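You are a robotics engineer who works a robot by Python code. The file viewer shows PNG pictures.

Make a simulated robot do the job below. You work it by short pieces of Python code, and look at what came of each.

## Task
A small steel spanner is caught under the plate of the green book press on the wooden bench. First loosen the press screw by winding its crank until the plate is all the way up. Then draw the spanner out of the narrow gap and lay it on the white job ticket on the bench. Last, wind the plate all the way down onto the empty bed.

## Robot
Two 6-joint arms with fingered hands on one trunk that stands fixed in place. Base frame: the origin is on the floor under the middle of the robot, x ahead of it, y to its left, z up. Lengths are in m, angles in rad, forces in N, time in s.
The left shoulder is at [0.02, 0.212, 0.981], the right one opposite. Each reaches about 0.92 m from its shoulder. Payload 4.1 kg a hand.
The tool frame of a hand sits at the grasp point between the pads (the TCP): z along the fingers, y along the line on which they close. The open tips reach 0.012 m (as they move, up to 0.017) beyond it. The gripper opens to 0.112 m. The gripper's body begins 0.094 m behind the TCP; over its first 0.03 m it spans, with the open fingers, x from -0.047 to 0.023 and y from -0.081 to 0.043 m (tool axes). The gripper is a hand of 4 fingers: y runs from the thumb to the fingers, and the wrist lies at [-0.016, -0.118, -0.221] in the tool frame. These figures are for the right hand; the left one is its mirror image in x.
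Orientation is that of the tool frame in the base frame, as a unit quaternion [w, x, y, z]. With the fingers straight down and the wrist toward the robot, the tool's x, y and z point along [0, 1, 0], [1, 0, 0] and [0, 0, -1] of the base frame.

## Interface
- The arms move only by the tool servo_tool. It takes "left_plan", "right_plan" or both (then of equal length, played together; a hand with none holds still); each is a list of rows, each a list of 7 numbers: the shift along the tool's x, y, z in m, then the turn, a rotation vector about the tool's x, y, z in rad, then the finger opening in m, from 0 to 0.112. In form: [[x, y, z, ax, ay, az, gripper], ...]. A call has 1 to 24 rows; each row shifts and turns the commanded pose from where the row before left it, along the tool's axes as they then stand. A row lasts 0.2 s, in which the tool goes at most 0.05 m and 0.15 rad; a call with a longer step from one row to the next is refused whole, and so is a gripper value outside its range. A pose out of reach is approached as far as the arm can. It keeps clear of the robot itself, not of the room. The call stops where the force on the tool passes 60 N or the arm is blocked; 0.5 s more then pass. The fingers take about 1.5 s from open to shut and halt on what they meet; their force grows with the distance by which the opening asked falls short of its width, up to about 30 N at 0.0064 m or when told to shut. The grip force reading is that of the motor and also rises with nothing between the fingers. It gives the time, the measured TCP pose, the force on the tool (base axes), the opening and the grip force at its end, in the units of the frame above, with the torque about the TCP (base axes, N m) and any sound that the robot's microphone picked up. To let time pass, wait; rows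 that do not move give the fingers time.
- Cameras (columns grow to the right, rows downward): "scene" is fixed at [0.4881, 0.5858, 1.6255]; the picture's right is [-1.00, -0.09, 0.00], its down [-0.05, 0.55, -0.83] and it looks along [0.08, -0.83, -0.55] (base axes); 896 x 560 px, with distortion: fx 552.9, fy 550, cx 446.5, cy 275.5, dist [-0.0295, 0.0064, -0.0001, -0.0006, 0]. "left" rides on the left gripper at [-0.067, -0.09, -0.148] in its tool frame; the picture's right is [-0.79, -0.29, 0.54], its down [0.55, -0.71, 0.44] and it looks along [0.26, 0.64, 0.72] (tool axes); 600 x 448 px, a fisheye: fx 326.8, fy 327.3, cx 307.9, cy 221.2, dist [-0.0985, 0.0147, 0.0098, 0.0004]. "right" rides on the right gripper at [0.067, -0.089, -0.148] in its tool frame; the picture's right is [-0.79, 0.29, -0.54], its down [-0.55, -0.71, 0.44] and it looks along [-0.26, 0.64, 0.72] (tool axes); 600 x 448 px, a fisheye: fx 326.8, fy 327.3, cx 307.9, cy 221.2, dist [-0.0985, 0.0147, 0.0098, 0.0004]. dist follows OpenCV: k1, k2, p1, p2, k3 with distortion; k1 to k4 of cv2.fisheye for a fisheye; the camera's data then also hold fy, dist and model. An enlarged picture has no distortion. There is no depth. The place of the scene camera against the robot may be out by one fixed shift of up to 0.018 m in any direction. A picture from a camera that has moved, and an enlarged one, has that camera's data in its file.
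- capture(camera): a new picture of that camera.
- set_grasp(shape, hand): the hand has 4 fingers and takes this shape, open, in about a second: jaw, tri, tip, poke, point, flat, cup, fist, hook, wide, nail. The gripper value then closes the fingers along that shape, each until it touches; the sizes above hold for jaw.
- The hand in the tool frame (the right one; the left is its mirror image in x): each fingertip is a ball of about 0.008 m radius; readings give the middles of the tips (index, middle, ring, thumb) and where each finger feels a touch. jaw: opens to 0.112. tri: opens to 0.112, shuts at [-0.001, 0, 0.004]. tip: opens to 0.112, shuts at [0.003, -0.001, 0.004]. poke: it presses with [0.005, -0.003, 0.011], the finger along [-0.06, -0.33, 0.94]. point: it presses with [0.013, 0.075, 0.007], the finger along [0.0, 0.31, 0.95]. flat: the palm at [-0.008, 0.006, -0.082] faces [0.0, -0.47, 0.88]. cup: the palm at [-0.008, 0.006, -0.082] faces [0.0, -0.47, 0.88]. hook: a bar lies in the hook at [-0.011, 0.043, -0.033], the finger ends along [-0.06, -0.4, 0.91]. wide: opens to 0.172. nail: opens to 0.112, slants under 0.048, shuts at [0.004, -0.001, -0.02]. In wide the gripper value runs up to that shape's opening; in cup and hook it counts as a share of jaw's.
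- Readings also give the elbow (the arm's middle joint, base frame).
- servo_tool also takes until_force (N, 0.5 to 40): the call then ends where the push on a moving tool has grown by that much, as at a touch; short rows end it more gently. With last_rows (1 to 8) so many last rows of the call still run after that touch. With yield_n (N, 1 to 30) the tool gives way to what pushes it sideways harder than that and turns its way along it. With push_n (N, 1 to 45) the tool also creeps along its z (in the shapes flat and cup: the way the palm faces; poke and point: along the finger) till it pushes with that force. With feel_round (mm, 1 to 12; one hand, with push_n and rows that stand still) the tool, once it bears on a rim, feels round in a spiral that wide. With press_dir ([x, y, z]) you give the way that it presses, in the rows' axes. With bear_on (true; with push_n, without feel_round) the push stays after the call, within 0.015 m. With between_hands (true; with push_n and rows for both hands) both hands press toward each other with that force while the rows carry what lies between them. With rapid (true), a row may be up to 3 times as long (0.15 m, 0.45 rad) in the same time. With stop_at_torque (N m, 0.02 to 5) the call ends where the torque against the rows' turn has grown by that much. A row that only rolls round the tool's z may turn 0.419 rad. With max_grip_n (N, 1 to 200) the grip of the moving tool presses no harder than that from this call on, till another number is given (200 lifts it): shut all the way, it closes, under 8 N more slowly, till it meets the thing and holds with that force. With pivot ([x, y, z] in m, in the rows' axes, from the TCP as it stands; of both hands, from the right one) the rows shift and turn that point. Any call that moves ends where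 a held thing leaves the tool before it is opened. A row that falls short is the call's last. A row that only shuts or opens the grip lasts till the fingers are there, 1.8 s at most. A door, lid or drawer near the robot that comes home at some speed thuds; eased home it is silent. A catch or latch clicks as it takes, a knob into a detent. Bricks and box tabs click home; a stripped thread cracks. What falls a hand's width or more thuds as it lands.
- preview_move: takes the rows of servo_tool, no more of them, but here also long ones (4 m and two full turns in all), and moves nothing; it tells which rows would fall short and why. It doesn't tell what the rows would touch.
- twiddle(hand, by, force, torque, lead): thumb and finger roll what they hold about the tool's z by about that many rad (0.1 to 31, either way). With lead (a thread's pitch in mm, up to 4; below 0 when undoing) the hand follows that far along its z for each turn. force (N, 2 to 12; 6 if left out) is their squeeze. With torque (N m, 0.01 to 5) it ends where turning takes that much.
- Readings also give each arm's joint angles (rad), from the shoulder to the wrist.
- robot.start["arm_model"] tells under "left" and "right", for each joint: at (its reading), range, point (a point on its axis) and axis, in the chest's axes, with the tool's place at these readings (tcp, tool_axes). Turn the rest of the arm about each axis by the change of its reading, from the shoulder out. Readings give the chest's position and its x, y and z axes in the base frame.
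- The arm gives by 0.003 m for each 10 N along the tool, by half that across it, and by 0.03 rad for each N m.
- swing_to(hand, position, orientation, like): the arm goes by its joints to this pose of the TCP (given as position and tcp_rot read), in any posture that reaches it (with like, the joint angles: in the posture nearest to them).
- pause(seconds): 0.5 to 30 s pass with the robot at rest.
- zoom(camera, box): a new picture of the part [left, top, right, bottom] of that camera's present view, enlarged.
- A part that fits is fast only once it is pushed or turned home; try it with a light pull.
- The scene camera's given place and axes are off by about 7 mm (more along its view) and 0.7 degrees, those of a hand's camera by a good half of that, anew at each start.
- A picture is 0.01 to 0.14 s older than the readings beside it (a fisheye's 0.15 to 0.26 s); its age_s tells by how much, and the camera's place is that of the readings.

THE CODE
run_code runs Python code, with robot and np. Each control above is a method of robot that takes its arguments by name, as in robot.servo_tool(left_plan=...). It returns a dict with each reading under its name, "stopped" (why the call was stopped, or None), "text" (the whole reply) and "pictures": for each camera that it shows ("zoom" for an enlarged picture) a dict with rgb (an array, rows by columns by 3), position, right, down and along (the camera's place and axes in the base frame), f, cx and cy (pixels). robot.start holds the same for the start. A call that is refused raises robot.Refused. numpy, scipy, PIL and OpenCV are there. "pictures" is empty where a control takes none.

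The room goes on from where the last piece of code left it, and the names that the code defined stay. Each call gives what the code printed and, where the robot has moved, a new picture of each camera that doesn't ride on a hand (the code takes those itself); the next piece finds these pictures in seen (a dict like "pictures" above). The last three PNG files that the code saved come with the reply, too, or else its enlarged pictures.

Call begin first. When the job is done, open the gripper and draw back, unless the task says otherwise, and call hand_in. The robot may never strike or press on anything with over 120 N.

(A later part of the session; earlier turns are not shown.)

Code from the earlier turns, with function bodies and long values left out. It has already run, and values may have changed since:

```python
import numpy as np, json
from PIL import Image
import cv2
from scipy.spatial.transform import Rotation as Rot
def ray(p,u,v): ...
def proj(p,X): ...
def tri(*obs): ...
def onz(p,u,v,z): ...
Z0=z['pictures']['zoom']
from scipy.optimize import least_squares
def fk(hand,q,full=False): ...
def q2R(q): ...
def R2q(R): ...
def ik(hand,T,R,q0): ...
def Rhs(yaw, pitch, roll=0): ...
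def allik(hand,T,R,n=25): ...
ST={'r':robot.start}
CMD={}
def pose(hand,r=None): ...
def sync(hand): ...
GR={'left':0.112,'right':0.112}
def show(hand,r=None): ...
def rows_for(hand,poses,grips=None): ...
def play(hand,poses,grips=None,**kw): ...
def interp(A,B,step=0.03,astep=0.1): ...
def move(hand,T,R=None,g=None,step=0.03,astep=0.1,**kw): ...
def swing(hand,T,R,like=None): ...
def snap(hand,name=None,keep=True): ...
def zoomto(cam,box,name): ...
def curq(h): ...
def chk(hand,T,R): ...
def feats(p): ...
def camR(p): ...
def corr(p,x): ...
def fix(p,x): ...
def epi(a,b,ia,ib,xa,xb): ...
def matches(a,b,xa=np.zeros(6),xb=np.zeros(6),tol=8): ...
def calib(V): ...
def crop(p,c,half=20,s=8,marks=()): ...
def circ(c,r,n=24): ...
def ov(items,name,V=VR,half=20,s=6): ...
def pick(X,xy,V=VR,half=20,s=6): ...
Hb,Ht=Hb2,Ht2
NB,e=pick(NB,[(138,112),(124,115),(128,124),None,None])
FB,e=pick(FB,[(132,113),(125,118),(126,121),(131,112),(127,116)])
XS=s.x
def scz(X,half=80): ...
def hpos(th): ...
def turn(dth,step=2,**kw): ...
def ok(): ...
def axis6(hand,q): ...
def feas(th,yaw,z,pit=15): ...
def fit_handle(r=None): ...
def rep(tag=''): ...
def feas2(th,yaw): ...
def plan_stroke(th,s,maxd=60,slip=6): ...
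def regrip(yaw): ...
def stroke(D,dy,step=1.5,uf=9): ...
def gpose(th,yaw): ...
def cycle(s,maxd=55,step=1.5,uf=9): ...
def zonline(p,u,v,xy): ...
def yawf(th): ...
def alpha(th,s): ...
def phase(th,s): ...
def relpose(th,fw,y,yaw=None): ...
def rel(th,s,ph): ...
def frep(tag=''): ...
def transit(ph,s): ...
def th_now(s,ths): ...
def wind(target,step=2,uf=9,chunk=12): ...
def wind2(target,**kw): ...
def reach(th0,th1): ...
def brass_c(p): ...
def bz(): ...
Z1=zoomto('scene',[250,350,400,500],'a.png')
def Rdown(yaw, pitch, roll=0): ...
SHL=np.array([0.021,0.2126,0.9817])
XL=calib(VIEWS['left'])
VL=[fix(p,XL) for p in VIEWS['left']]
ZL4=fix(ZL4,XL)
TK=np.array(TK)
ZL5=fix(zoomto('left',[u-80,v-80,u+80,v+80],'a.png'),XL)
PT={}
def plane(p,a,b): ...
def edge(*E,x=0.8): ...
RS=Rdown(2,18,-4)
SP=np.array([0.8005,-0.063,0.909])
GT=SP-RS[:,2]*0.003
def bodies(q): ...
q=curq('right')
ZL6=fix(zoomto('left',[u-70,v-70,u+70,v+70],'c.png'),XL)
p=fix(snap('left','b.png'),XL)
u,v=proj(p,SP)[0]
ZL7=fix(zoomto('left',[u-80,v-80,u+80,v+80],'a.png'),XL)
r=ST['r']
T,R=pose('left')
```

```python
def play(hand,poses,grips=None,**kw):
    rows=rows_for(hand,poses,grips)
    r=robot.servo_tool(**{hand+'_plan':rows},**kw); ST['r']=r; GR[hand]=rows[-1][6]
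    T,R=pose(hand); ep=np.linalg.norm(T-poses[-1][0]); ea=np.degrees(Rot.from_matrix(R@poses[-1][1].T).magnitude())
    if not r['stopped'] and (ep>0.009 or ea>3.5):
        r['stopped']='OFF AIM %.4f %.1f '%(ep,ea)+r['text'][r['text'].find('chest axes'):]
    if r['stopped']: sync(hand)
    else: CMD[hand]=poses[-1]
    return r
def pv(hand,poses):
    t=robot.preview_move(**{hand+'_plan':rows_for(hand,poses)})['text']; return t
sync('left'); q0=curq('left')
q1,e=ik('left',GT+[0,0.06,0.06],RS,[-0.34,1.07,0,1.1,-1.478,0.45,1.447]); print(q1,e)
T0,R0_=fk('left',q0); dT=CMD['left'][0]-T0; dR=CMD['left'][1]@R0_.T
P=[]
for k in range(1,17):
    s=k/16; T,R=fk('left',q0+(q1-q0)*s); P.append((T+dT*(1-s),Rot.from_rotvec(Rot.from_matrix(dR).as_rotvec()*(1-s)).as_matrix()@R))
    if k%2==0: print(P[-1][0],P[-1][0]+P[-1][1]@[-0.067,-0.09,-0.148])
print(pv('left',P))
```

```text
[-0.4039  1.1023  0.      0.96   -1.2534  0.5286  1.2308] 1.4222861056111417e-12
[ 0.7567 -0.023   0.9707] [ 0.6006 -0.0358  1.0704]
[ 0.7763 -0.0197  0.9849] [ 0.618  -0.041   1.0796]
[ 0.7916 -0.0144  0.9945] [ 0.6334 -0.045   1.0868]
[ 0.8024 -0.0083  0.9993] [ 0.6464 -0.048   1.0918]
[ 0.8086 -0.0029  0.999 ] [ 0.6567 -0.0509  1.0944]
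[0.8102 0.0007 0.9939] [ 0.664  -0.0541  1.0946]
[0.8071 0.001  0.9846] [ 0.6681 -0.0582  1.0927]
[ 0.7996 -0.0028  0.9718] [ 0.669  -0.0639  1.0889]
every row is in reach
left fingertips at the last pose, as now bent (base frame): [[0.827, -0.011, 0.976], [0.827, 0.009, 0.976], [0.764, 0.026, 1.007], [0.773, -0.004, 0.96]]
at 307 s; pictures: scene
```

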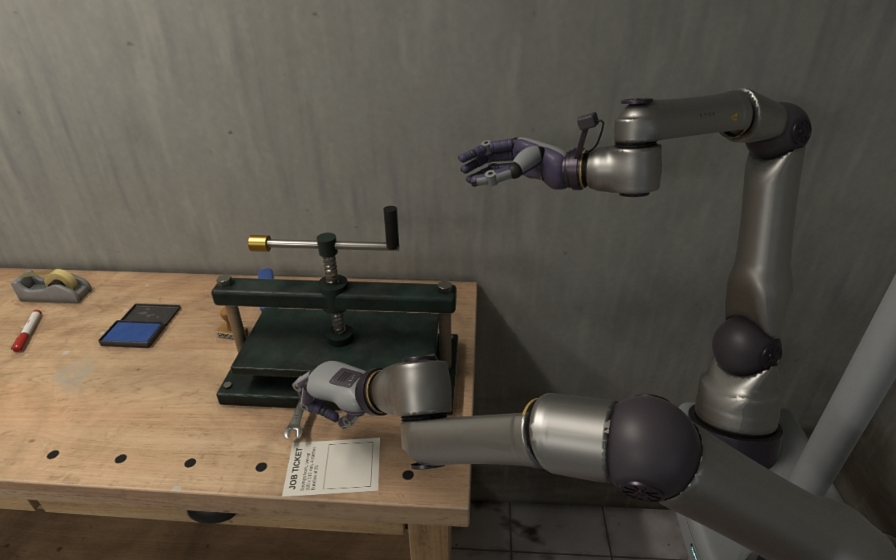

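```python
r=play('left',P,until_force=6); show('left'); print(r['left_joint angles'],CMD['left'][0])
o={'throat':[(ZL5,178,418),(ZL4,157,441),(ZL6,128,428),(ZL7,147,428)],
'13':[(ZL5,220,351),(ZL4,189,382),(ZL6,199,352),(ZL7,224,347)],
'A':[(ZL5,275,260),(ZL4,229,308),(ZL6,286,246),(ZL7,319,237)],
'S':[(ZL5,327,170),(ZL6,381,135),(ZL7,420,120)]}
for k,v in o.items():
    PT[k],e=tri(*v); print(k,PT[k],e)
print('bed top edge',edge((ZL5,(20,240),(590,245)),(ZL4,(0,413),(598,152)),(ZL6,(0,158),(598,292)),(ZL7,(125,102),(598,325))))
```

```text
left t 312.3 pos [0.7985, -0.0033, 0.9724] F [0.1, 0.2, 1.0] M [-0.01, -0.01, 0.0] gap 0.0397 gf 0.1 stop None
[-0.401, 1.096, 0.0, 0.97, -1.264, 0.518, 1.241] [ 0.7996 -0.0028  0.9718]
throat [ 0.8002 -0.0187  0.9069] [0.0001, 0.0005, 0.001, 0.0007]
13 [ 0.8011 -0.0437  0.908 ] [0.0005, 0.0003, 0.0009, 0.0007]
A [ 0.8017 -0.0773  0.9113] [0.0004, 0.0001, 0.0011, 0.0007]
S [ 0.8039 -0.1142  0.9136] [0.0009, 0.0014, 0.0006]
bed top edge [-0.0887  0.9068]
at 312 s; pictures: scene
```

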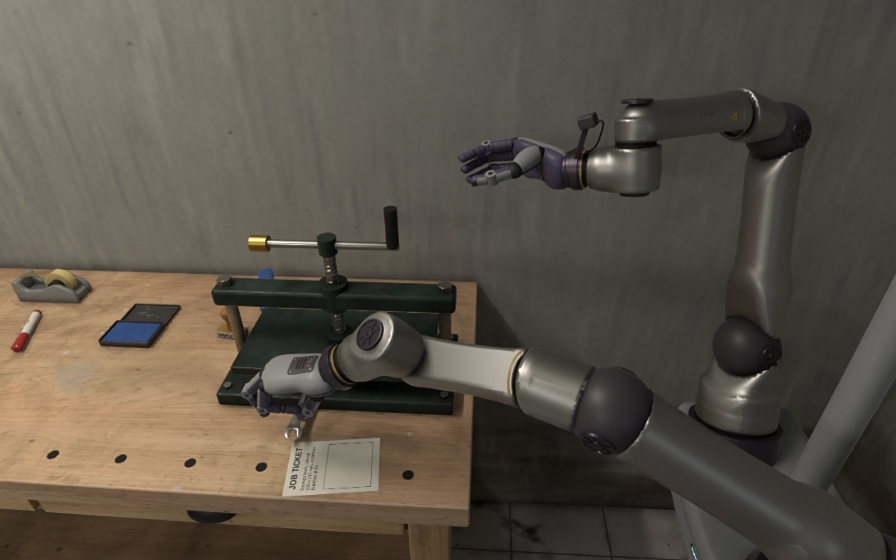

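```python
RS=Rdown(2,18,-4.5); SP=np.array([0.8014,-0.061,0.9076]); GT=SP-RS[:,2]*0.003
print(chk('left',GT+[0,0,0.025],RS))
r=move('left',GT+[0,0.012,0.028],RS,step=0.005,until_force=3); show('left')
if not r['stopped']:
    r=move('left',GT+[0,0.0,0.012],RS,step=0.004,until_force=3); show('left')
if not r['stopped']:
    r=move('left',GT,RS,step=0.003,until_force=3); show('left')
p=fix(snap('left','b.png'),XL); VL.append(p); show('left'); print(GT,ST['r']['left_fingertips'])
u,v=proj(p,SP)[0]; ZL8=fix(zoomto('left',[u-75,v-75,u+75,v+75],'a.png'),XL)
T,R=pose('left'); tips=np.array(ST['r']['left_fingertips'])@R.T+T; print(tips)
im=ZL8['rgb'].copy()
for X in list(tips[[0,1,3]])+[SP,PT['13'],PT['A'],PT['throat']]:
    u,v=proj(ZL8,X)[0]; cv2.circle(im,(int(u),int(v)),3,(255,0,0),-1)
Image.fromarray(im).save('a.png')
a=scz(SP,45); Image.fromarray(a['rgb']).save('c.png')
```

```text
(np.float64(2.4044828111891866e-09), array([-0.4602,  1.2539,  0.    ,  0.8062, -1.2448,  0.5698,  1.2584]))
left t 315.2 pos [0.8003, -0.0471, 0.9382] F [-0.2, -0.1, 0.3] M [0.01, -0.02, 0.0] gap 0.0397 gf 0.0 stop None
left t 316.8 pos [0.7994, -0.0589, 0.9227] F [0.4, 1.0, 0.8] M [0.0, 0.03, -0.04] gap 0.0397 gf 0.1 stop None
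left t 318.2 pos [0.7989, -0.0601, 0.9093] F [0.3, -0.6, -0.4] M [0.01, 0.0, -0.03] gap 0.0397 gf 0.0 stop None
left t 318.7 pos [0.799, -0.0601, 0.9097] F [0.6, 0.0, 0.4] M [0.03, -0.01, -0.02] gap 0.0397 gf 0.1 stop None
[ 0.8005 -0.0608  0.9104] [[-0.0084, 0.0278, 0.0052], [0.0115, 0.0285, 0.0044], [0.0263, -0.0211, -0.0457], [0.0001, -0.0283, 0.0032]]
[[ 0.8271 -0.0679  0.9141]
 [ 0.8273 -0.048   0.9135]
 [ 0.7644 -0.0314  0.9444]
 [ 0.7731 -0.0611  0.8978]]
at 319 s; pictures: scene, b.png, a.png, c.png
```

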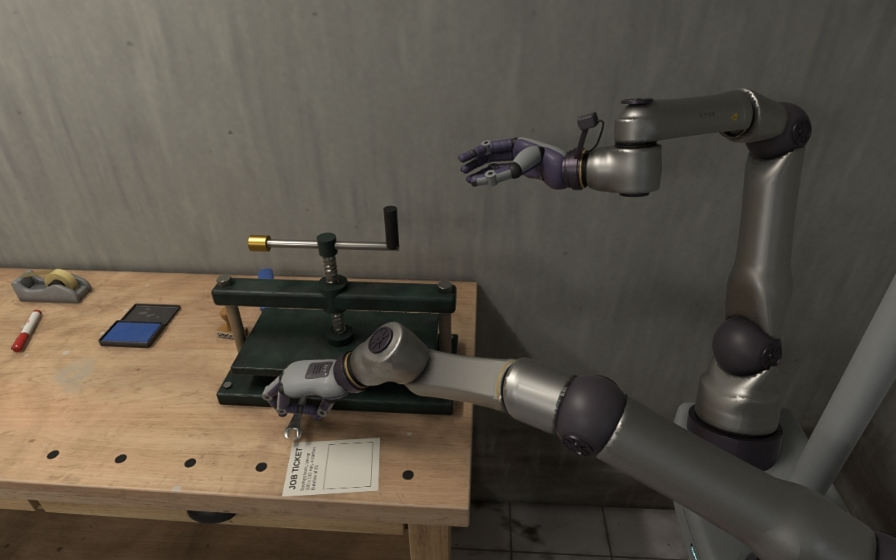

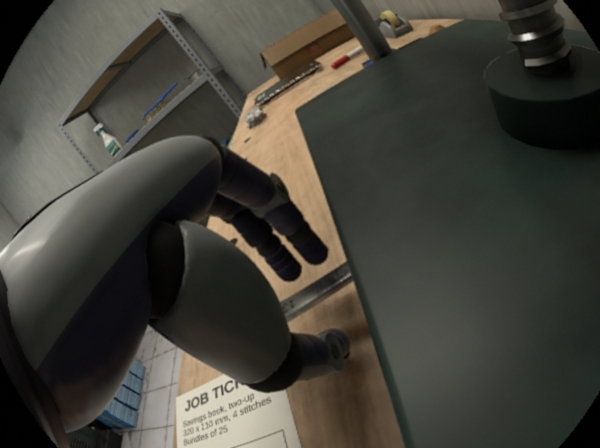

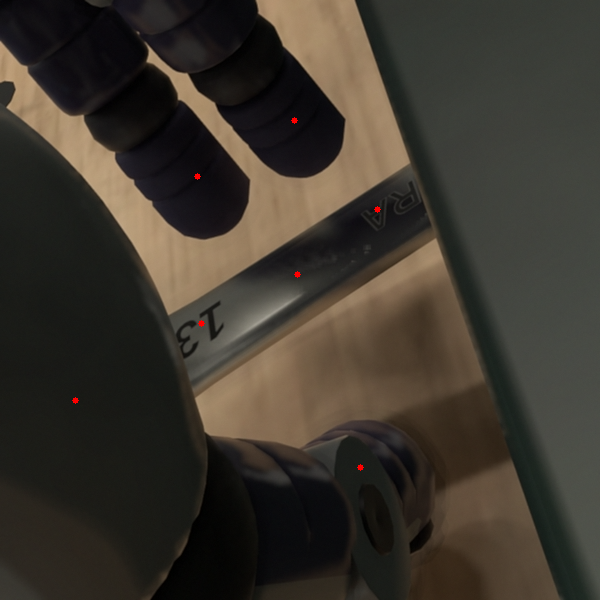

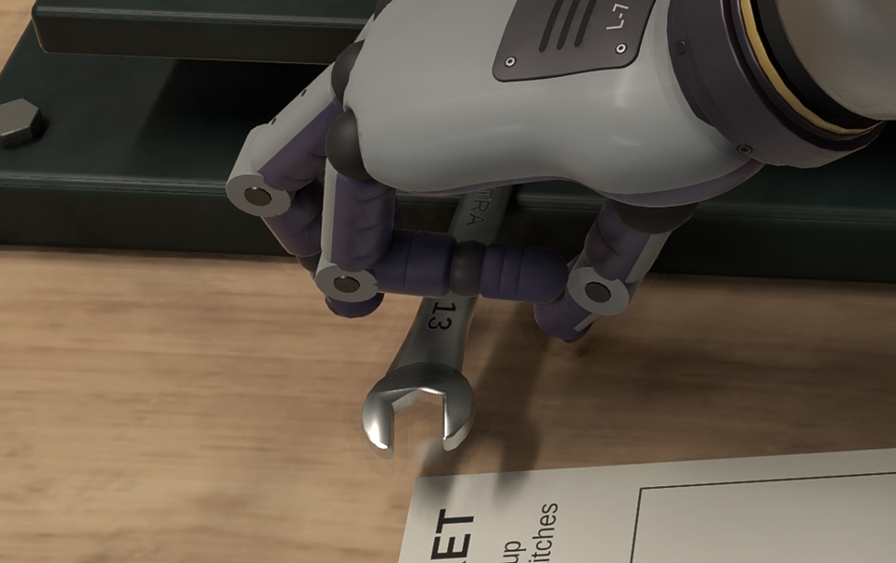

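```python
move('left',CMD['left'][0]+[0.001,0,0.0005]); 
play('left',[CMD['left']],0.022); show('left')
r=play('left',[CMD['left']],0.0,max_grip_n=7); show('left')
p=fix(snap('left'),XL); r=ST['r']; show('left'); print(r['left_fingertips'],r.get('left_touch'))
u,v=proj(p,SP)[0]; zoomto('left',[u-75,v-75,u+75,v+75],'a.png')
a=scz(SP,45); Image.fromarray(a['rgb']).save('c.png')
```

```text
left t 320.5 pos [0.8017, -0.0603, 0.9095] F [0.7, 0.5, 0.0] M [-0.02, -0.01, 0.0] gap 0.0213 gf 0.1 stop None
left t 321.8 pos [0.8002, -0.0607, 0.9108] F [-0.6, 0.1, 2.2] M [-0.03, -0.01, 0.0] gap 0.0075 gf 6.1 stop None
left t 322.3 pos [0.8002, -0.0604, 0.9113] F [-0.2, 1.0, 2.2] M [0.01, -0.04, 0.06] gap 0.0076 gf 4.8 stop None
[[-0.0065, 0.0117, 0.0035], [0.011, 0.0074, 0.0037], [0.027, -0.0232, -0.0549], [0.0001, -0.0129, 0.0026]] [[-0.0075, 0.0072, 0.0072], [0.0091, 0.0037, 0.0089], None, [0.0006, -0.0062, 0.0052]]
at 322 s; pictures: scene, a.png, c.png
```

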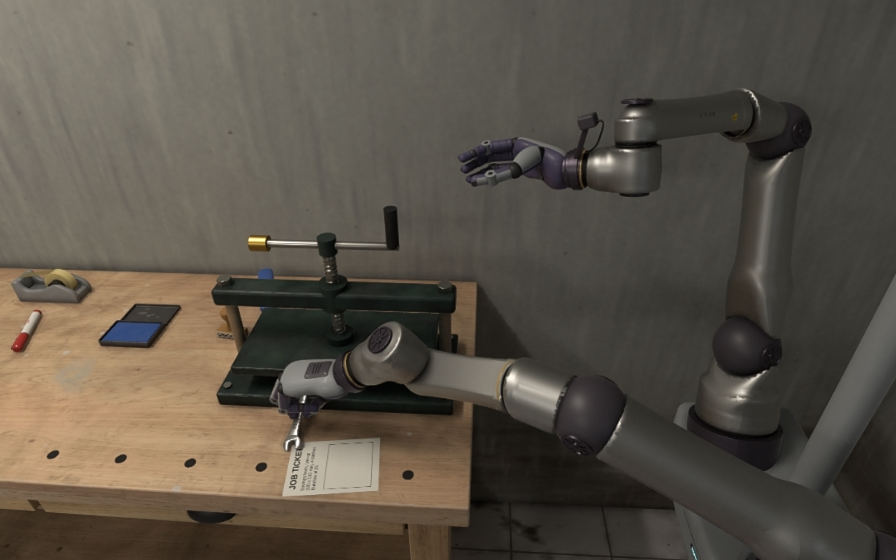

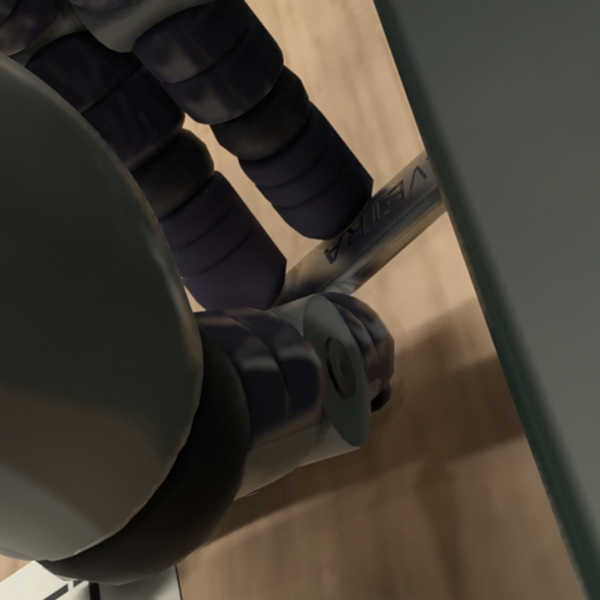

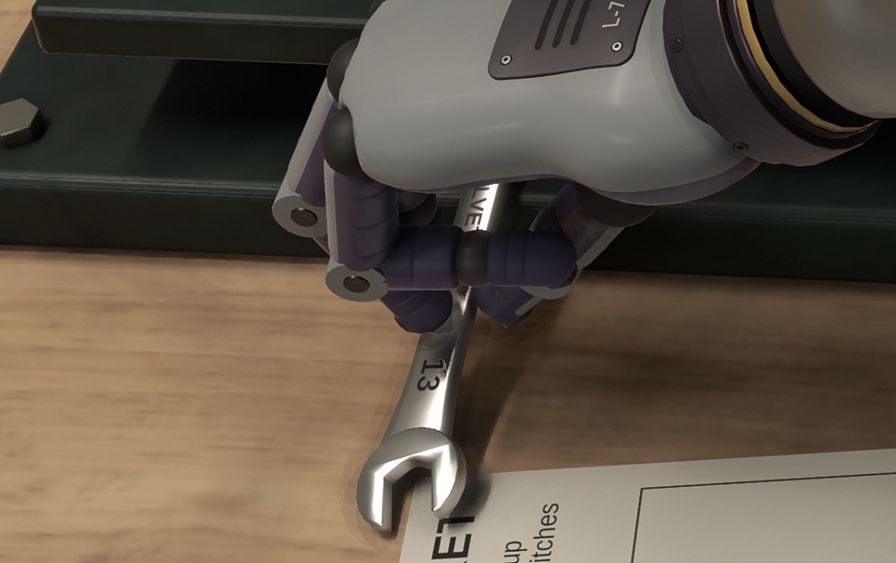

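```python
ZSraw=Z1; Z0raw=Z0
obs=[(Z0raw,NB,(638,153)),(Z0raw,FB,(240,142)),(Z0raw,Hb,(429,91)),(Z0raw,Ht,(324,91)),
(Z1,PT['throat'],(332,294)),(Z1,PT['13'],(344,249)),(Z1,PT['A'],(366,192)),(Z1,TK[0],(653,327)),(Z1,TK[1],(646,526)),(Z1,TK[2],(288,549)),(Z1,TK[3],(329,346))]
def f(x): return np.concatenate([(proj(fix(p,x),X)[0]-uv)/p['f']*1000 for p,X,uv in obs]+[x[:3]/0.01,x[3:]/0.012])
s=least_squares(f,XS); XS=s.x; print(XS,s.fun)
ZL9=fix(robot.zoom(camera='left',box=[int(u-75),int(v-75),int(u+75),int(v+75)])['pictures']['zoom'],XL)
a=scz(SP,45); 
def bright(im,g=0.6): return (255*(im/255.)**g).astype(np.uint8)
Image.fromarray(bright(ZL9['rgb'])).save('a.png'); Image.fromarray(bright(a['rgb'])).save('c.png')
print(curq('right'))
T,R=pose('left'); print(np.array(ST['r']['left_fingertips'])@R.T+T); print([np.array(t)@R.T+T for t in ST['r']['left_touch'] if t])
```

```text
[ 0.0015 -0.0052 -0.0024  0.0033  0.0036  0.0088] [-1.0952 -3.4417  3.5737 -3.1789 -0.4751  1.8959  0.7274  1.4041 -1.8345
  1.0903 -0.4626  1.5201 -1.6504  0.5539  0.2064 -1.279   0.7547 -0.1032
 -0.1278  1.1478  0.309  -0.1295  0.1489 -0.5185 -0.2426  0.2719  0.2988
  0.7296]
[-0.442 -0.082  0.     1.789  1.503 -0.848 -0.307]
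[[ 0.8125 -0.0667  0.9122]
 [ 0.8083 -0.0494  0.9093]
 [ 0.7606 -0.0304  0.9539]
 [ 0.7888 -0.0609  0.9048]]
[array([ 0.8094, -0.0681,  0.9073]), array([ 0.8064, -0.0518,  0.9034]), array([ 0.796 , -0.0604,  0.9044])]
at 322 s; pictures: a.png, c.png
```

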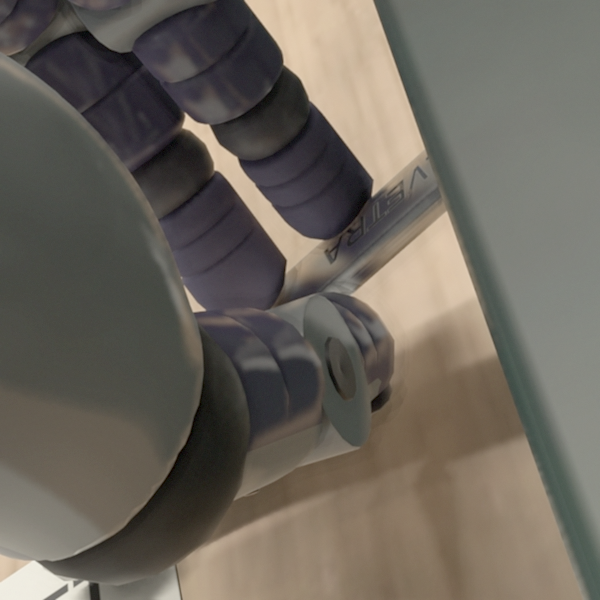

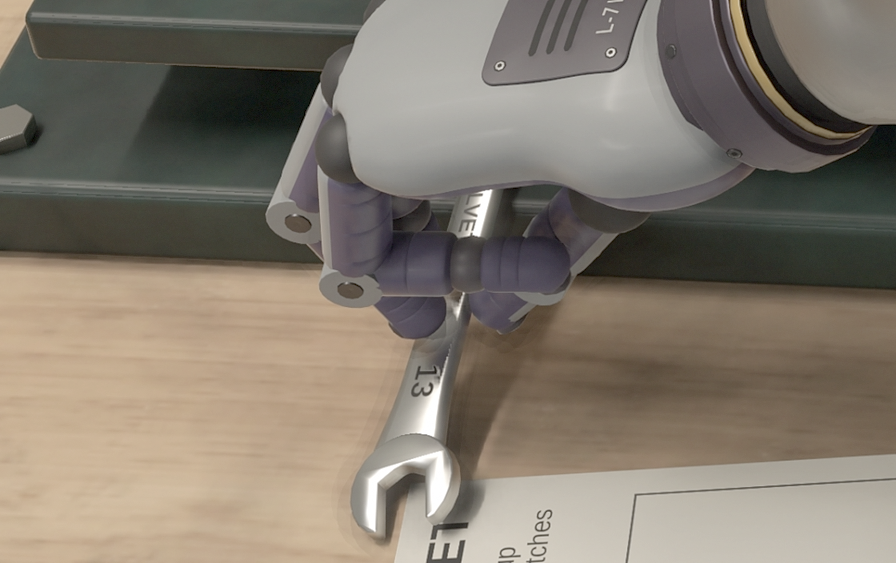

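```python
r=play('left',[CMD['left']],0.04); show('left'); print([l for l in r['text'].split('\n') if 'sound' in l.lower() or 'hear' in l.lower()])
p=fix(snap('left'),XL); show('left')
ZA=fix(zoomto('left',[u-75,v-75,u+75,v+75],'a.png'),XL); Image.fromarray(bright(ZA['rgb'])).save('a.png')
a=scz(SP,45); Image.fromarray(bright(a['rgb'])).save('c.png'); SA=a
```

```text
left t 323.9 pos [0.8001, -0.061, 0.9106] F [-0.6, -0.2, 0.5] M [0.0, 0.01, 0.02] gap 0.0394 gf 0.0 stop None
[]
left t 324.4 pos [0.8001, -0.0609, 0.9107] F [0.1, 0.9, -0.1] M [0.02, 0.0, -0.01] gap 0.0395 gf 0.0 stop None
at 324 s; pictures: scene, a.png, c.png
```

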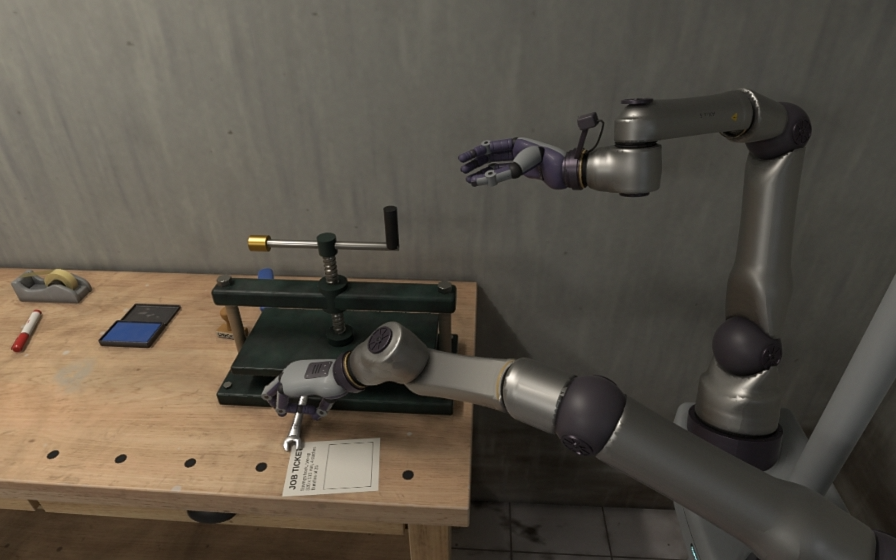

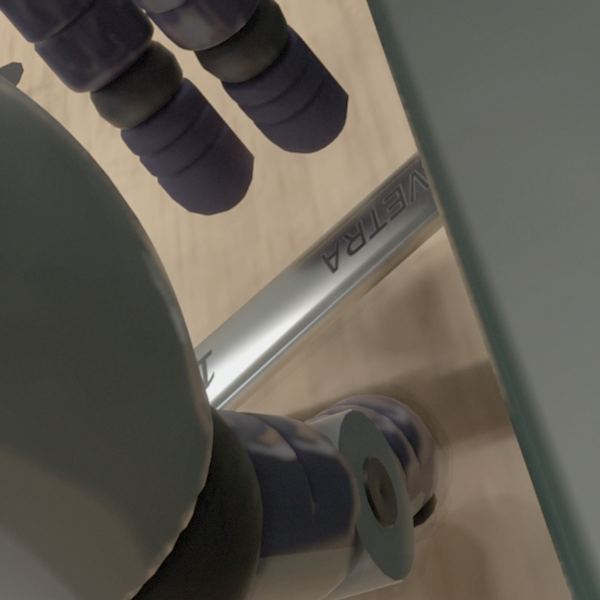

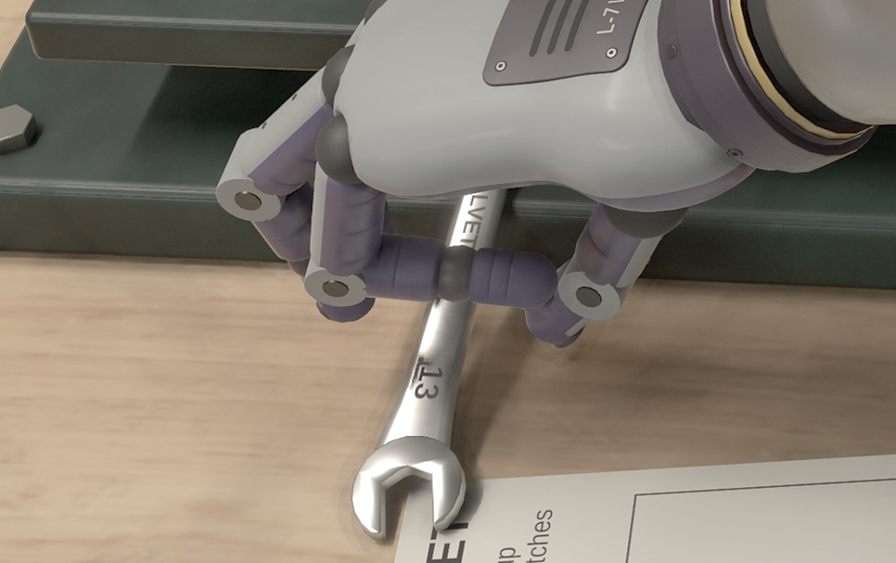

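```python
print('V',*tri((ZA,418,184),(SA,476,212))); print('E',*tri((ZA,397,200),(SA,472,227)))
# s along the spanner from the letter A toward the ring
def sp(x,s,h=0): 
    d=np.array([np.sin(x[3])*np.cos(x[4]),-np.cos(x[3])*np.cos(x[4]),np.sin(x[4])]); return x[:3]+s*d+[0,0,h]
ob=[(ZA,0,0,(332,263)),(ZA,0.0139,0,(397,200)),(ZA,0.0185,0,(418,184)),(SA,0.0139,0,(472,227)),(SA,0.0185,0,(476,212)),(SA,-0.0338,0,(428,383)),(SA,-0.0588,0.001,(406,466))]
def f(x): return np.concatenate([(proj(p,sp(x,s,h))[0]-uv)/p['f']*np.linalg.norm(p['position']-x[:3])*1000 for p,s,h,uv in ob])
s=least_squares(f,[0.8,-0.07,0.906,0,0.25]); XP=s.x; print(XP[:3],np.degrees(XP[3:]),s.fun)
for k in (-0.076,-0.0588,-0.01,0,0.01,0.02,0.1): print(k,sp(XP,k))
```

```text
V [ 0.8013 -0.0845  0.9107] [0.0003, 0.0003]
E [ 0.8015 -0.0803  0.9093] [0.0006, 0.0006]
[ 0.8014 -0.0668  0.9054] [ 0.0782 16.5721] [ 0.1541 -0.4157 -0.1077  0.7876  0.0163  0.3179 -0.2948 -0.3192 -0.3237
 -0.1941  0.3325 -0.1359 -0.1686  0.0893]
-0.076 [0.8013 0.0061 0.8838]
-0.0588 [ 0.8013 -0.0104  0.8887]
-0.01 [ 0.8013 -0.0572  0.9026]
0 [ 0.8014 -0.0668  0.9054]
0.01 [ 0.8014 -0.0763  0.9083]
0.02 [ 0.8014 -0.0859  0.9111]
0.1 [ 0.8015 -0.1626  0.934 ]
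at 324 s; pictures: none, as the robot has not moved
```

```python
SP=sp(XP,0.003)+[0,0.0006,-0.0017]
for pit in (6,8,10,12,14):
    R=Rdown(0,pit,-16.5); G=SP-R[:,2]*0.0025; q,e=ik('left',G,R,curq('left')); print(pit,q,round(e,4),bodies(q)['d'])
```

```text
6 [-0.4289  1.4103  0.      0.3487 -0.4935  0.7074  0.6402] 0.0121 0.6646
8 [-0.4291  1.4126  0.      0.3532 -0.5096  0.6876  0.6449] 0.0072 0.6648
10 [-0.4291  1.4151  0.      0.358  -0.5264  0.6674  0.6503] 0.0023 0.6649
12 [-0.4219  1.321   0.      0.6124 -0.6814  0.5093  0.8158] 0.0 0.6614
14 [-0.4065  1.2569  0.      0.8096 -0.9231  0.3811  1.0569] 0.0 0.6547
at 324 s; pictures: none, as the robot has not moved
```

```python
RS2=Rdown(0,14,-16.5); G2=SP-RS2[:,2]*0.0022; print(G2, RS2[:,0])
r=move('left',G2,RS2,step=0.003,astep=0.025,until_force=3); show('left')
if not r['stopped']:
    ST['r']=robot.pause(seconds=0.5); T,R=pose('left'); print(T-G2,np.degrees(Rot.from_matrix(R@RS2.T).as_rotvec()))
    play('left',[CMD['left']],0.022); show('left')
    T,R=pose('left'); print(np.array(ST['r']['left_fingertips'])@R.T+T,SP)
    p=fix(snap('left'),XL); u,v=proj(p,SP)[0]
    ZA=fix(zoomto('left',[u-60,v-60,u+60,v+60],'a.png'),XL); im=bright(ZA['rgb'])
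    for X in [SP,sp(XP,0),sp(XP,0.0139)]:
        uu,vv=proj(ZA,X)[0]; cv2.circle(im,(int(uu),int(vv)),3,(255,0,0),-1)
    Image.fromarray(im).save('a.png')
    a=scz(SP,45); Image.fromarray(bright(a['rgb'])).save('c.png')
```

```text
[ 0.8009 -0.0684  0.9066] [ 0.0687  0.9588 -0.2756]
left t 326.8 pos [0.8019, -0.068, 0.9051] F [-0.4, 0.4, 0.1] M [0.02, 0.0, 0.0] gap 0.0395 gf 0.1 stop None
[ 0.0009  0.0004 -0.0013] [ 0.0335 -0.0397 -0.0125]
left t 328.6 pos [0.8018, -0.0679, 0.9053] F [-1.2, 0.6, 0.4] M [-0.04, 0.0, -0.02] gap 0.0227 gf 0.0 stop None
[[ 0.8206 -0.0768  0.9088]
 [ 0.8219 -0.0581  0.9025]
 [ 0.7717 -0.029   0.9338]
 [ 0.7839 -0.069   0.8976]] [ 0.8014 -0.069   0.9046]
at 329 s; pictures: scene, a.png, c.png
```

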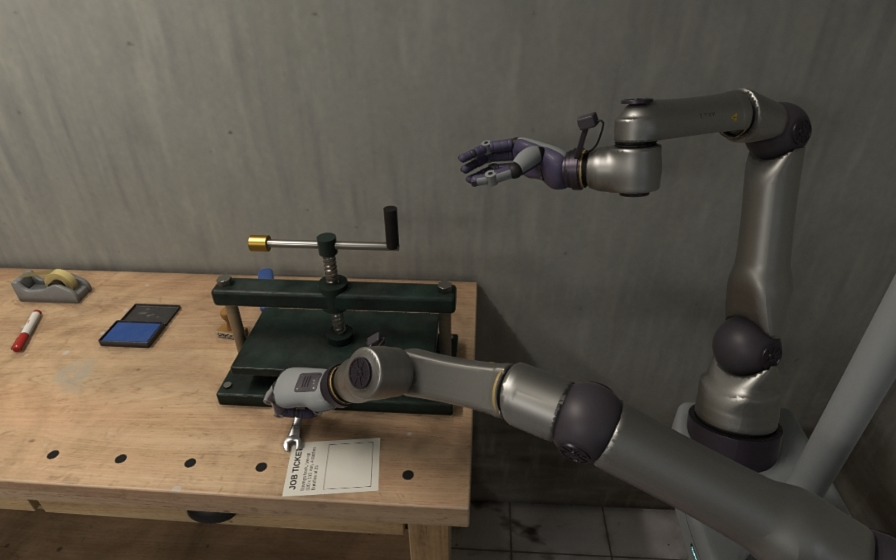

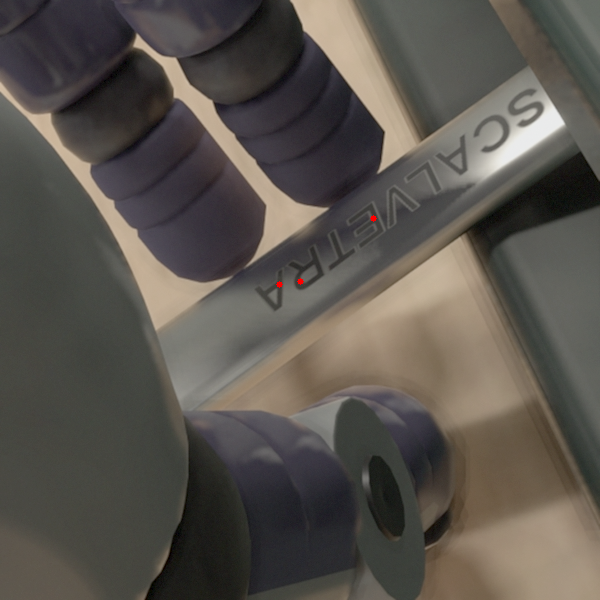

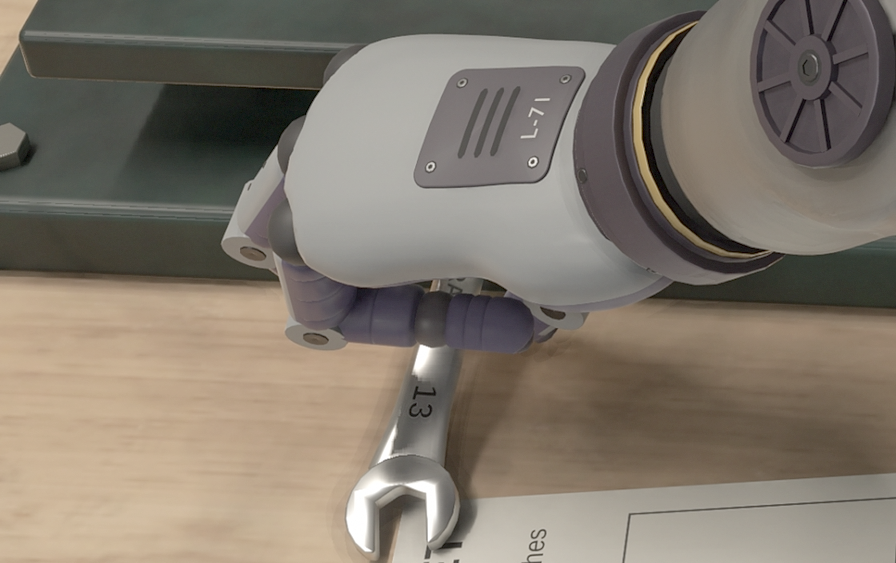

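```python
r=play('left',[CMD['left']],0.0,max_grip_n=7); show('left')
p=fix(snap('left'),XL); r=ST['r']; show('left'); print(r['left_fingertips'],r.get('left_touch'),r['left_mean force'])
ZA=fix(zoomto('left',[u-60,v-60,u+60,v+60],'a.png'),XL); Image.fromarray(bright(ZA['rgb'])).save('a.png')
a=scz(SP,45); Image.fromarray(bright(a['rgb'])).save('c.png')
```

```text
left t 330.2 pos [0.8018, -0.068, 0.905] F [0.7, -0.1, 0.1] M [-0.04, 0.0, 0.03] gap 0.0087 gf 7.4 stop None
left t 330.8 pos [0.8018, -0.068, 0.905] F [0.4, -0.3, -0.6] M [0.02, -0.01, -0.06] gap 0.0065 gf 6.6 stop None
[[-0.0071, 0.0059, 0.0036], [0.011, 0.007, 0.0022], [0.0268, -0.0238, -0.0551], [-0.0012, -0.0077, 0.0017]] [[-0.0064, 0.0006, -0.0005], [0.0111, 0.0024, -0.0006], None, [-0.0004, -0.0013, -0.002]] [-0.16, 0.1, 0.24]
at 331 s; pictures: scene, a.png, c.png
```

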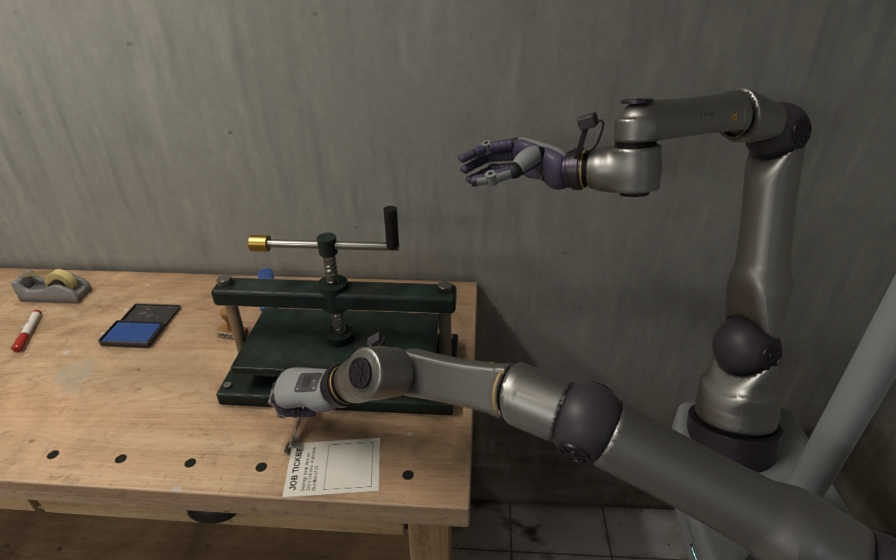

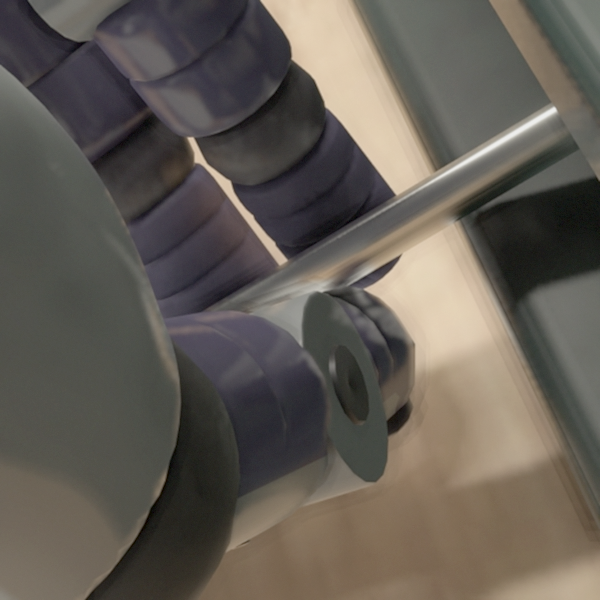

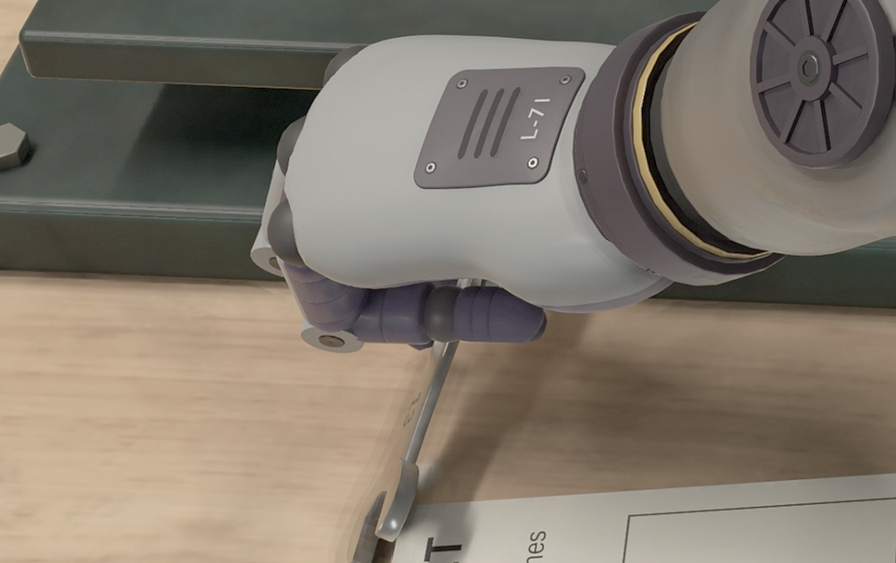

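```python
T0=CMD['left'][0].copy()
R1=Rdown(0,15,-11); T1=T0+[0,0.012,0.004]
q,e=ik('left',T1,R1,curq('left')); print(q,e,bodies(q)['d'])
r=move('left',T1,R1,step=0.002,astep=0.015,until_force=3); show('left')
p=fix(snap('left','b.png'),XL); r=ST['r']; print(r['left_fingertips'],r.get('left_touch'),r['left_mean force'])
ZA=fix(zoomto('left',[u-60,v-60,u+60,v+60],'a.png'),XL); Image.fromarray(bright(ZA['rgb'])).save('a.png')
a=scz(SP+[0,0.02,0],55); Image.fromarray(bright(a['rgb'])).save('c.png')
```

```text
[-0.4093  1.2387  0.      0.855  -1.1008  0.428   1.1701] 8.993197215634383e-09 0.6541
left t 332.6 pos [0.8003, -0.0548, 0.911] F [-0.8, 0.0, -0.8] M [-0.03, -0.02, 0.01] gap 0.0013 gf 6.9 stop None
[[-0.0062, 0.0048, 0.0035], [0.0116, 0.0048, 0.0029], [0.0268, -0.0241, -0.063], [0.0003, -0.0049, 0.002]] None [0.01, 0.33, -0.88]
at 333 s; pictures: scene, b.png, a.png, c.png
```

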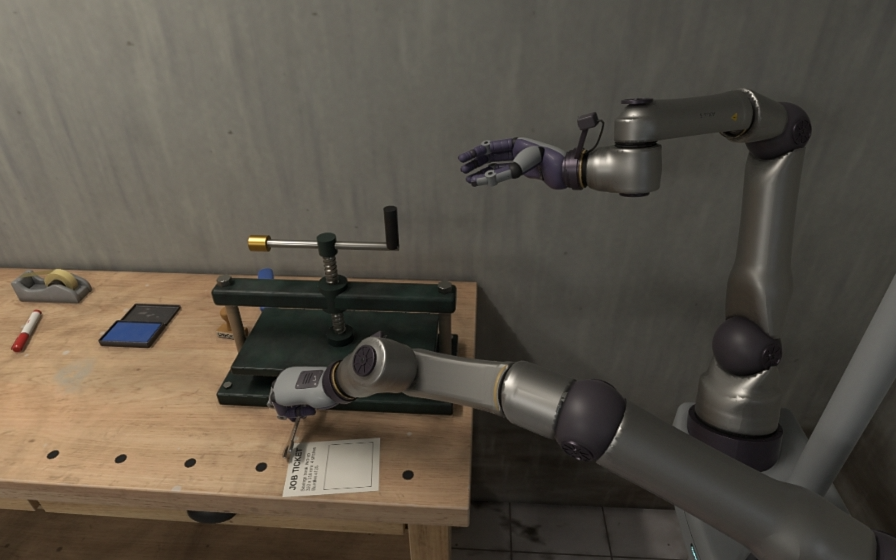

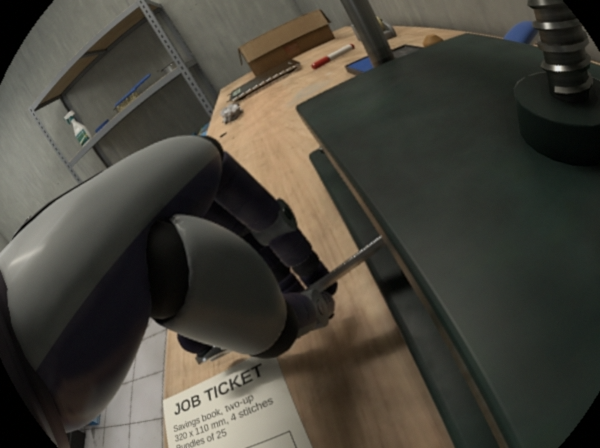

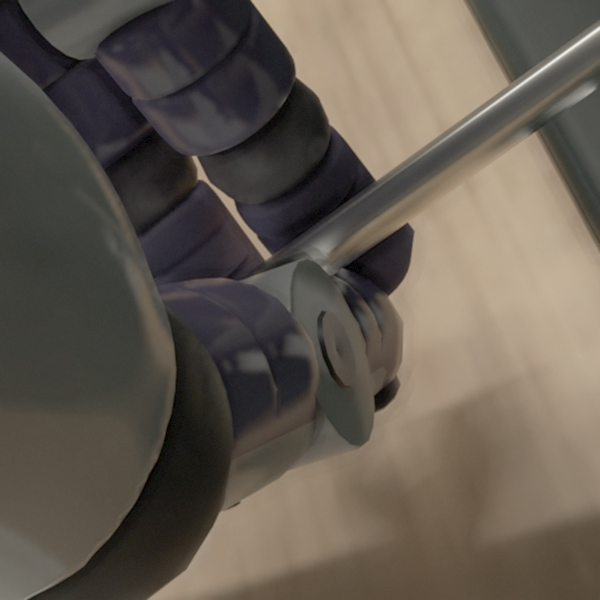

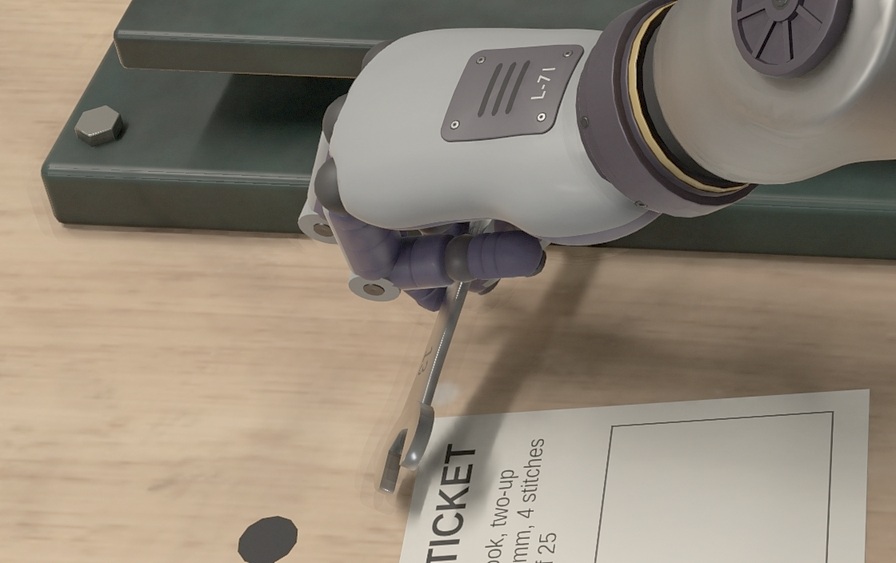

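```python
r=move('left',CMD['left'][0]+[0,0,-0.002],step=0.002); 
r=play('left',[CMD['left']]*3,0.0075); show('left'); print(r['left_fingertips'],r.get('left_touch'))
p=fix(snap('left','b.png'),XL); r=ST['r']; print(r['left_fingertips'],r.get('left_touch'),r['left_mean force'])
ZA=fix(zoomto('left',[u-60,v-60,u+60,v+60],'a.png'),XL); Image.fromarray(bright(ZA['rgb'])).save('a.png')
a=scz(SP+[0,0.02,0],55); Image.fromarray(bright(a['rgb'])).save('c.png')
```

```text
left t 335.1 pos [0.8009, -0.0574, 0.9082] F [-0.8, -0.5, 0.3] M [-0.02, 0.04, 0.0] gap 0.0084 gf 0.1 stop None
[[-0.0074, 0.012, 0.0049], [0.011, 0.0104, 0.0043], [0.0269, -0.0219, -0.0479], [0.0005, -0.0128, 0.0031]] None
[[-0.0074, 0.012, 0.0049], [0.011, 0.0104, 0.0043], [0.0269, -0.0219, -0.0479], [0.0005, -0.0128, 0.0031]] None [0.42, -0.28, -0.1]
at 336 s; pictures: scene, b.png, a.png, c.png
```

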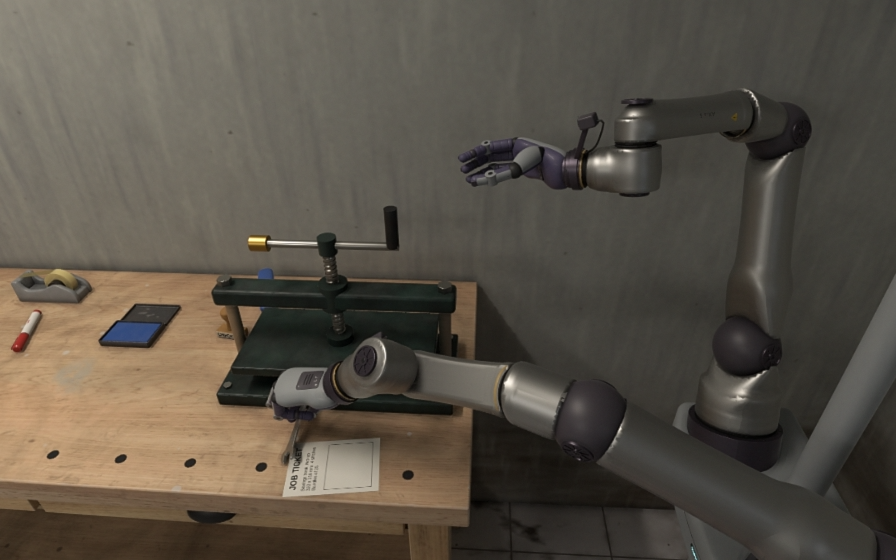

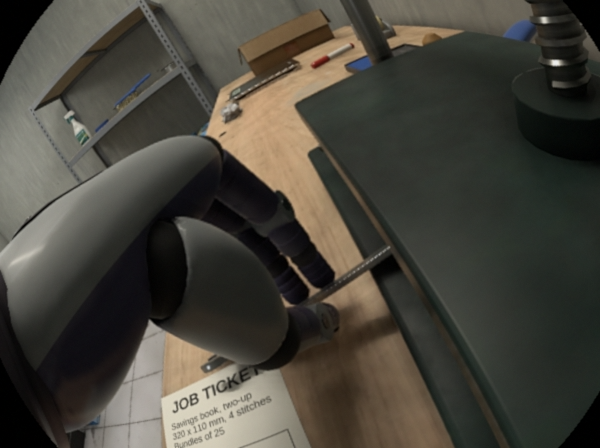

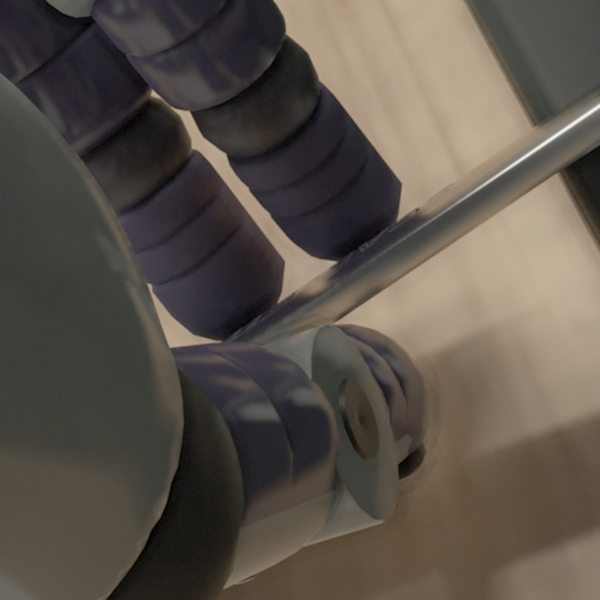

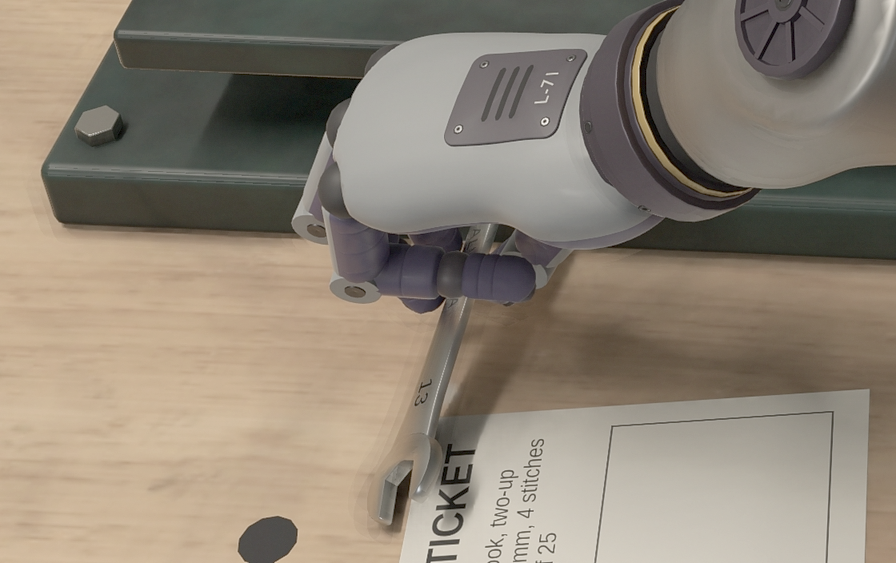

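```python
def line2(E1,E2):
    n1,o1=plane(*E1);n2,o2=plane(*E2); d=np.cross(n1,n2); d/=np.linalg.norm(d)
    return n1,o1,n2,o2,d
n1,o1,n2,o2,d=line2((ZA,(330,295),(598,121)),(a,(424,400),(483,235)))
T,R=pose('left')
for xt in (-0.03,-0.0065,0,0.011,0.06):
    X=np.linalg.solve(np.array([n1,n2,R[:,0]]),[n1@o1,n2@o2,R[:,0]@T+xt]); print(xt,X,R.T@(X-T))
print(d)
```

```text
-0.03 [ 0.7932 -0.0861  0.9162] [-0.03   -0.0053 -0.0041]
-0.0065 [ 0.7947 -0.0633  0.9106] [-0.0065 -0.0053 -0.0027]
0 [ 0.7952 -0.0569  0.9091] [ 0.     -0.0053 -0.0024]
0.011 [ 0.7959 -0.0463  0.9065] [ 0.011  -0.0053 -0.0018]
0.06 [0.799  0.0013 0.8949] [ 0.06   -0.0053  0.001 ]
[ 0.0644  0.9696 -0.2361]
at 336 s; pictures: none, as the robot has not moved
```

```python
T,R=CMD['left']
r=move('left',T-R[:,2]*0.0045-R[:,1]*0.001,Rdown(0,15,-13),step=0.001,astep=0.01); show('left')
r=play('left',[CMD['left']],0.0,max_grip_n=7); show('left')
p=fix(snap('left'),XL); r=ST['r']; print(r['left_fingertips'],r.get('left_touch'),r['left_mean force'],r['left_finger_gap'])
ST['r']=r=robot.pause(seconds=1.5); print(r['left_fingertips'],r.get('left_touch'),r['left_mean force'],r['left_finger_gap'])
ZA=fix(zoomto('left',[u-60,v-60,u+60,v+60],'a.png'),XL); Image.fromarray(bright(ZA['rgb'])).save('a.png')
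a=scz(SP+[0,0.02,0],55); Image.fromarray(bright(a['rgb'])).save('c.png')
```

```text
left t 336.9 pos [0.7984, -0.0556, 0.9129] F [-0.7, 0.1, -0.3] M [0.03, 0.03, 0.0] gap 0.0074 gf 0.0 stop None
left t 337.6 pos [0.7984, -0.0555, 0.9127] F [-0.4, -0.7, 0.4] M [0.01, -0.01, 0.0] gap 0.004 gf 6.7 stop None
[[-0.0072, 0.0095, 0.0037], [0.0119, 0.0081, 0.0037], [0.0272, -0.0242, -0.0559], [-0.0002, -0.0085, 0.0033]] [[-0.0071, 0.0031, 0.0043], [0.0108, 0.0018, 0.0044], None, [-0.0002, -0.002, 0.0033]] [0.2, -0.44, 0.18] 0.004
[[-0.0072, 0.0095, 0.0037], [0.0111, 0.0077, 0.0029], [0.0272, -0.0235, -0.0626], [-0.0002, -0.0085, 0.0033]] [[-0.0068, 0.0035, 0.0043], [0.0109, 0.0025, 0.0019], None, [-0.0002, -0.002, 0.0033]] [0.25, 0.06, -0.02] 0.0041
at 340 s; pictures: scene, a.png, c.png
```

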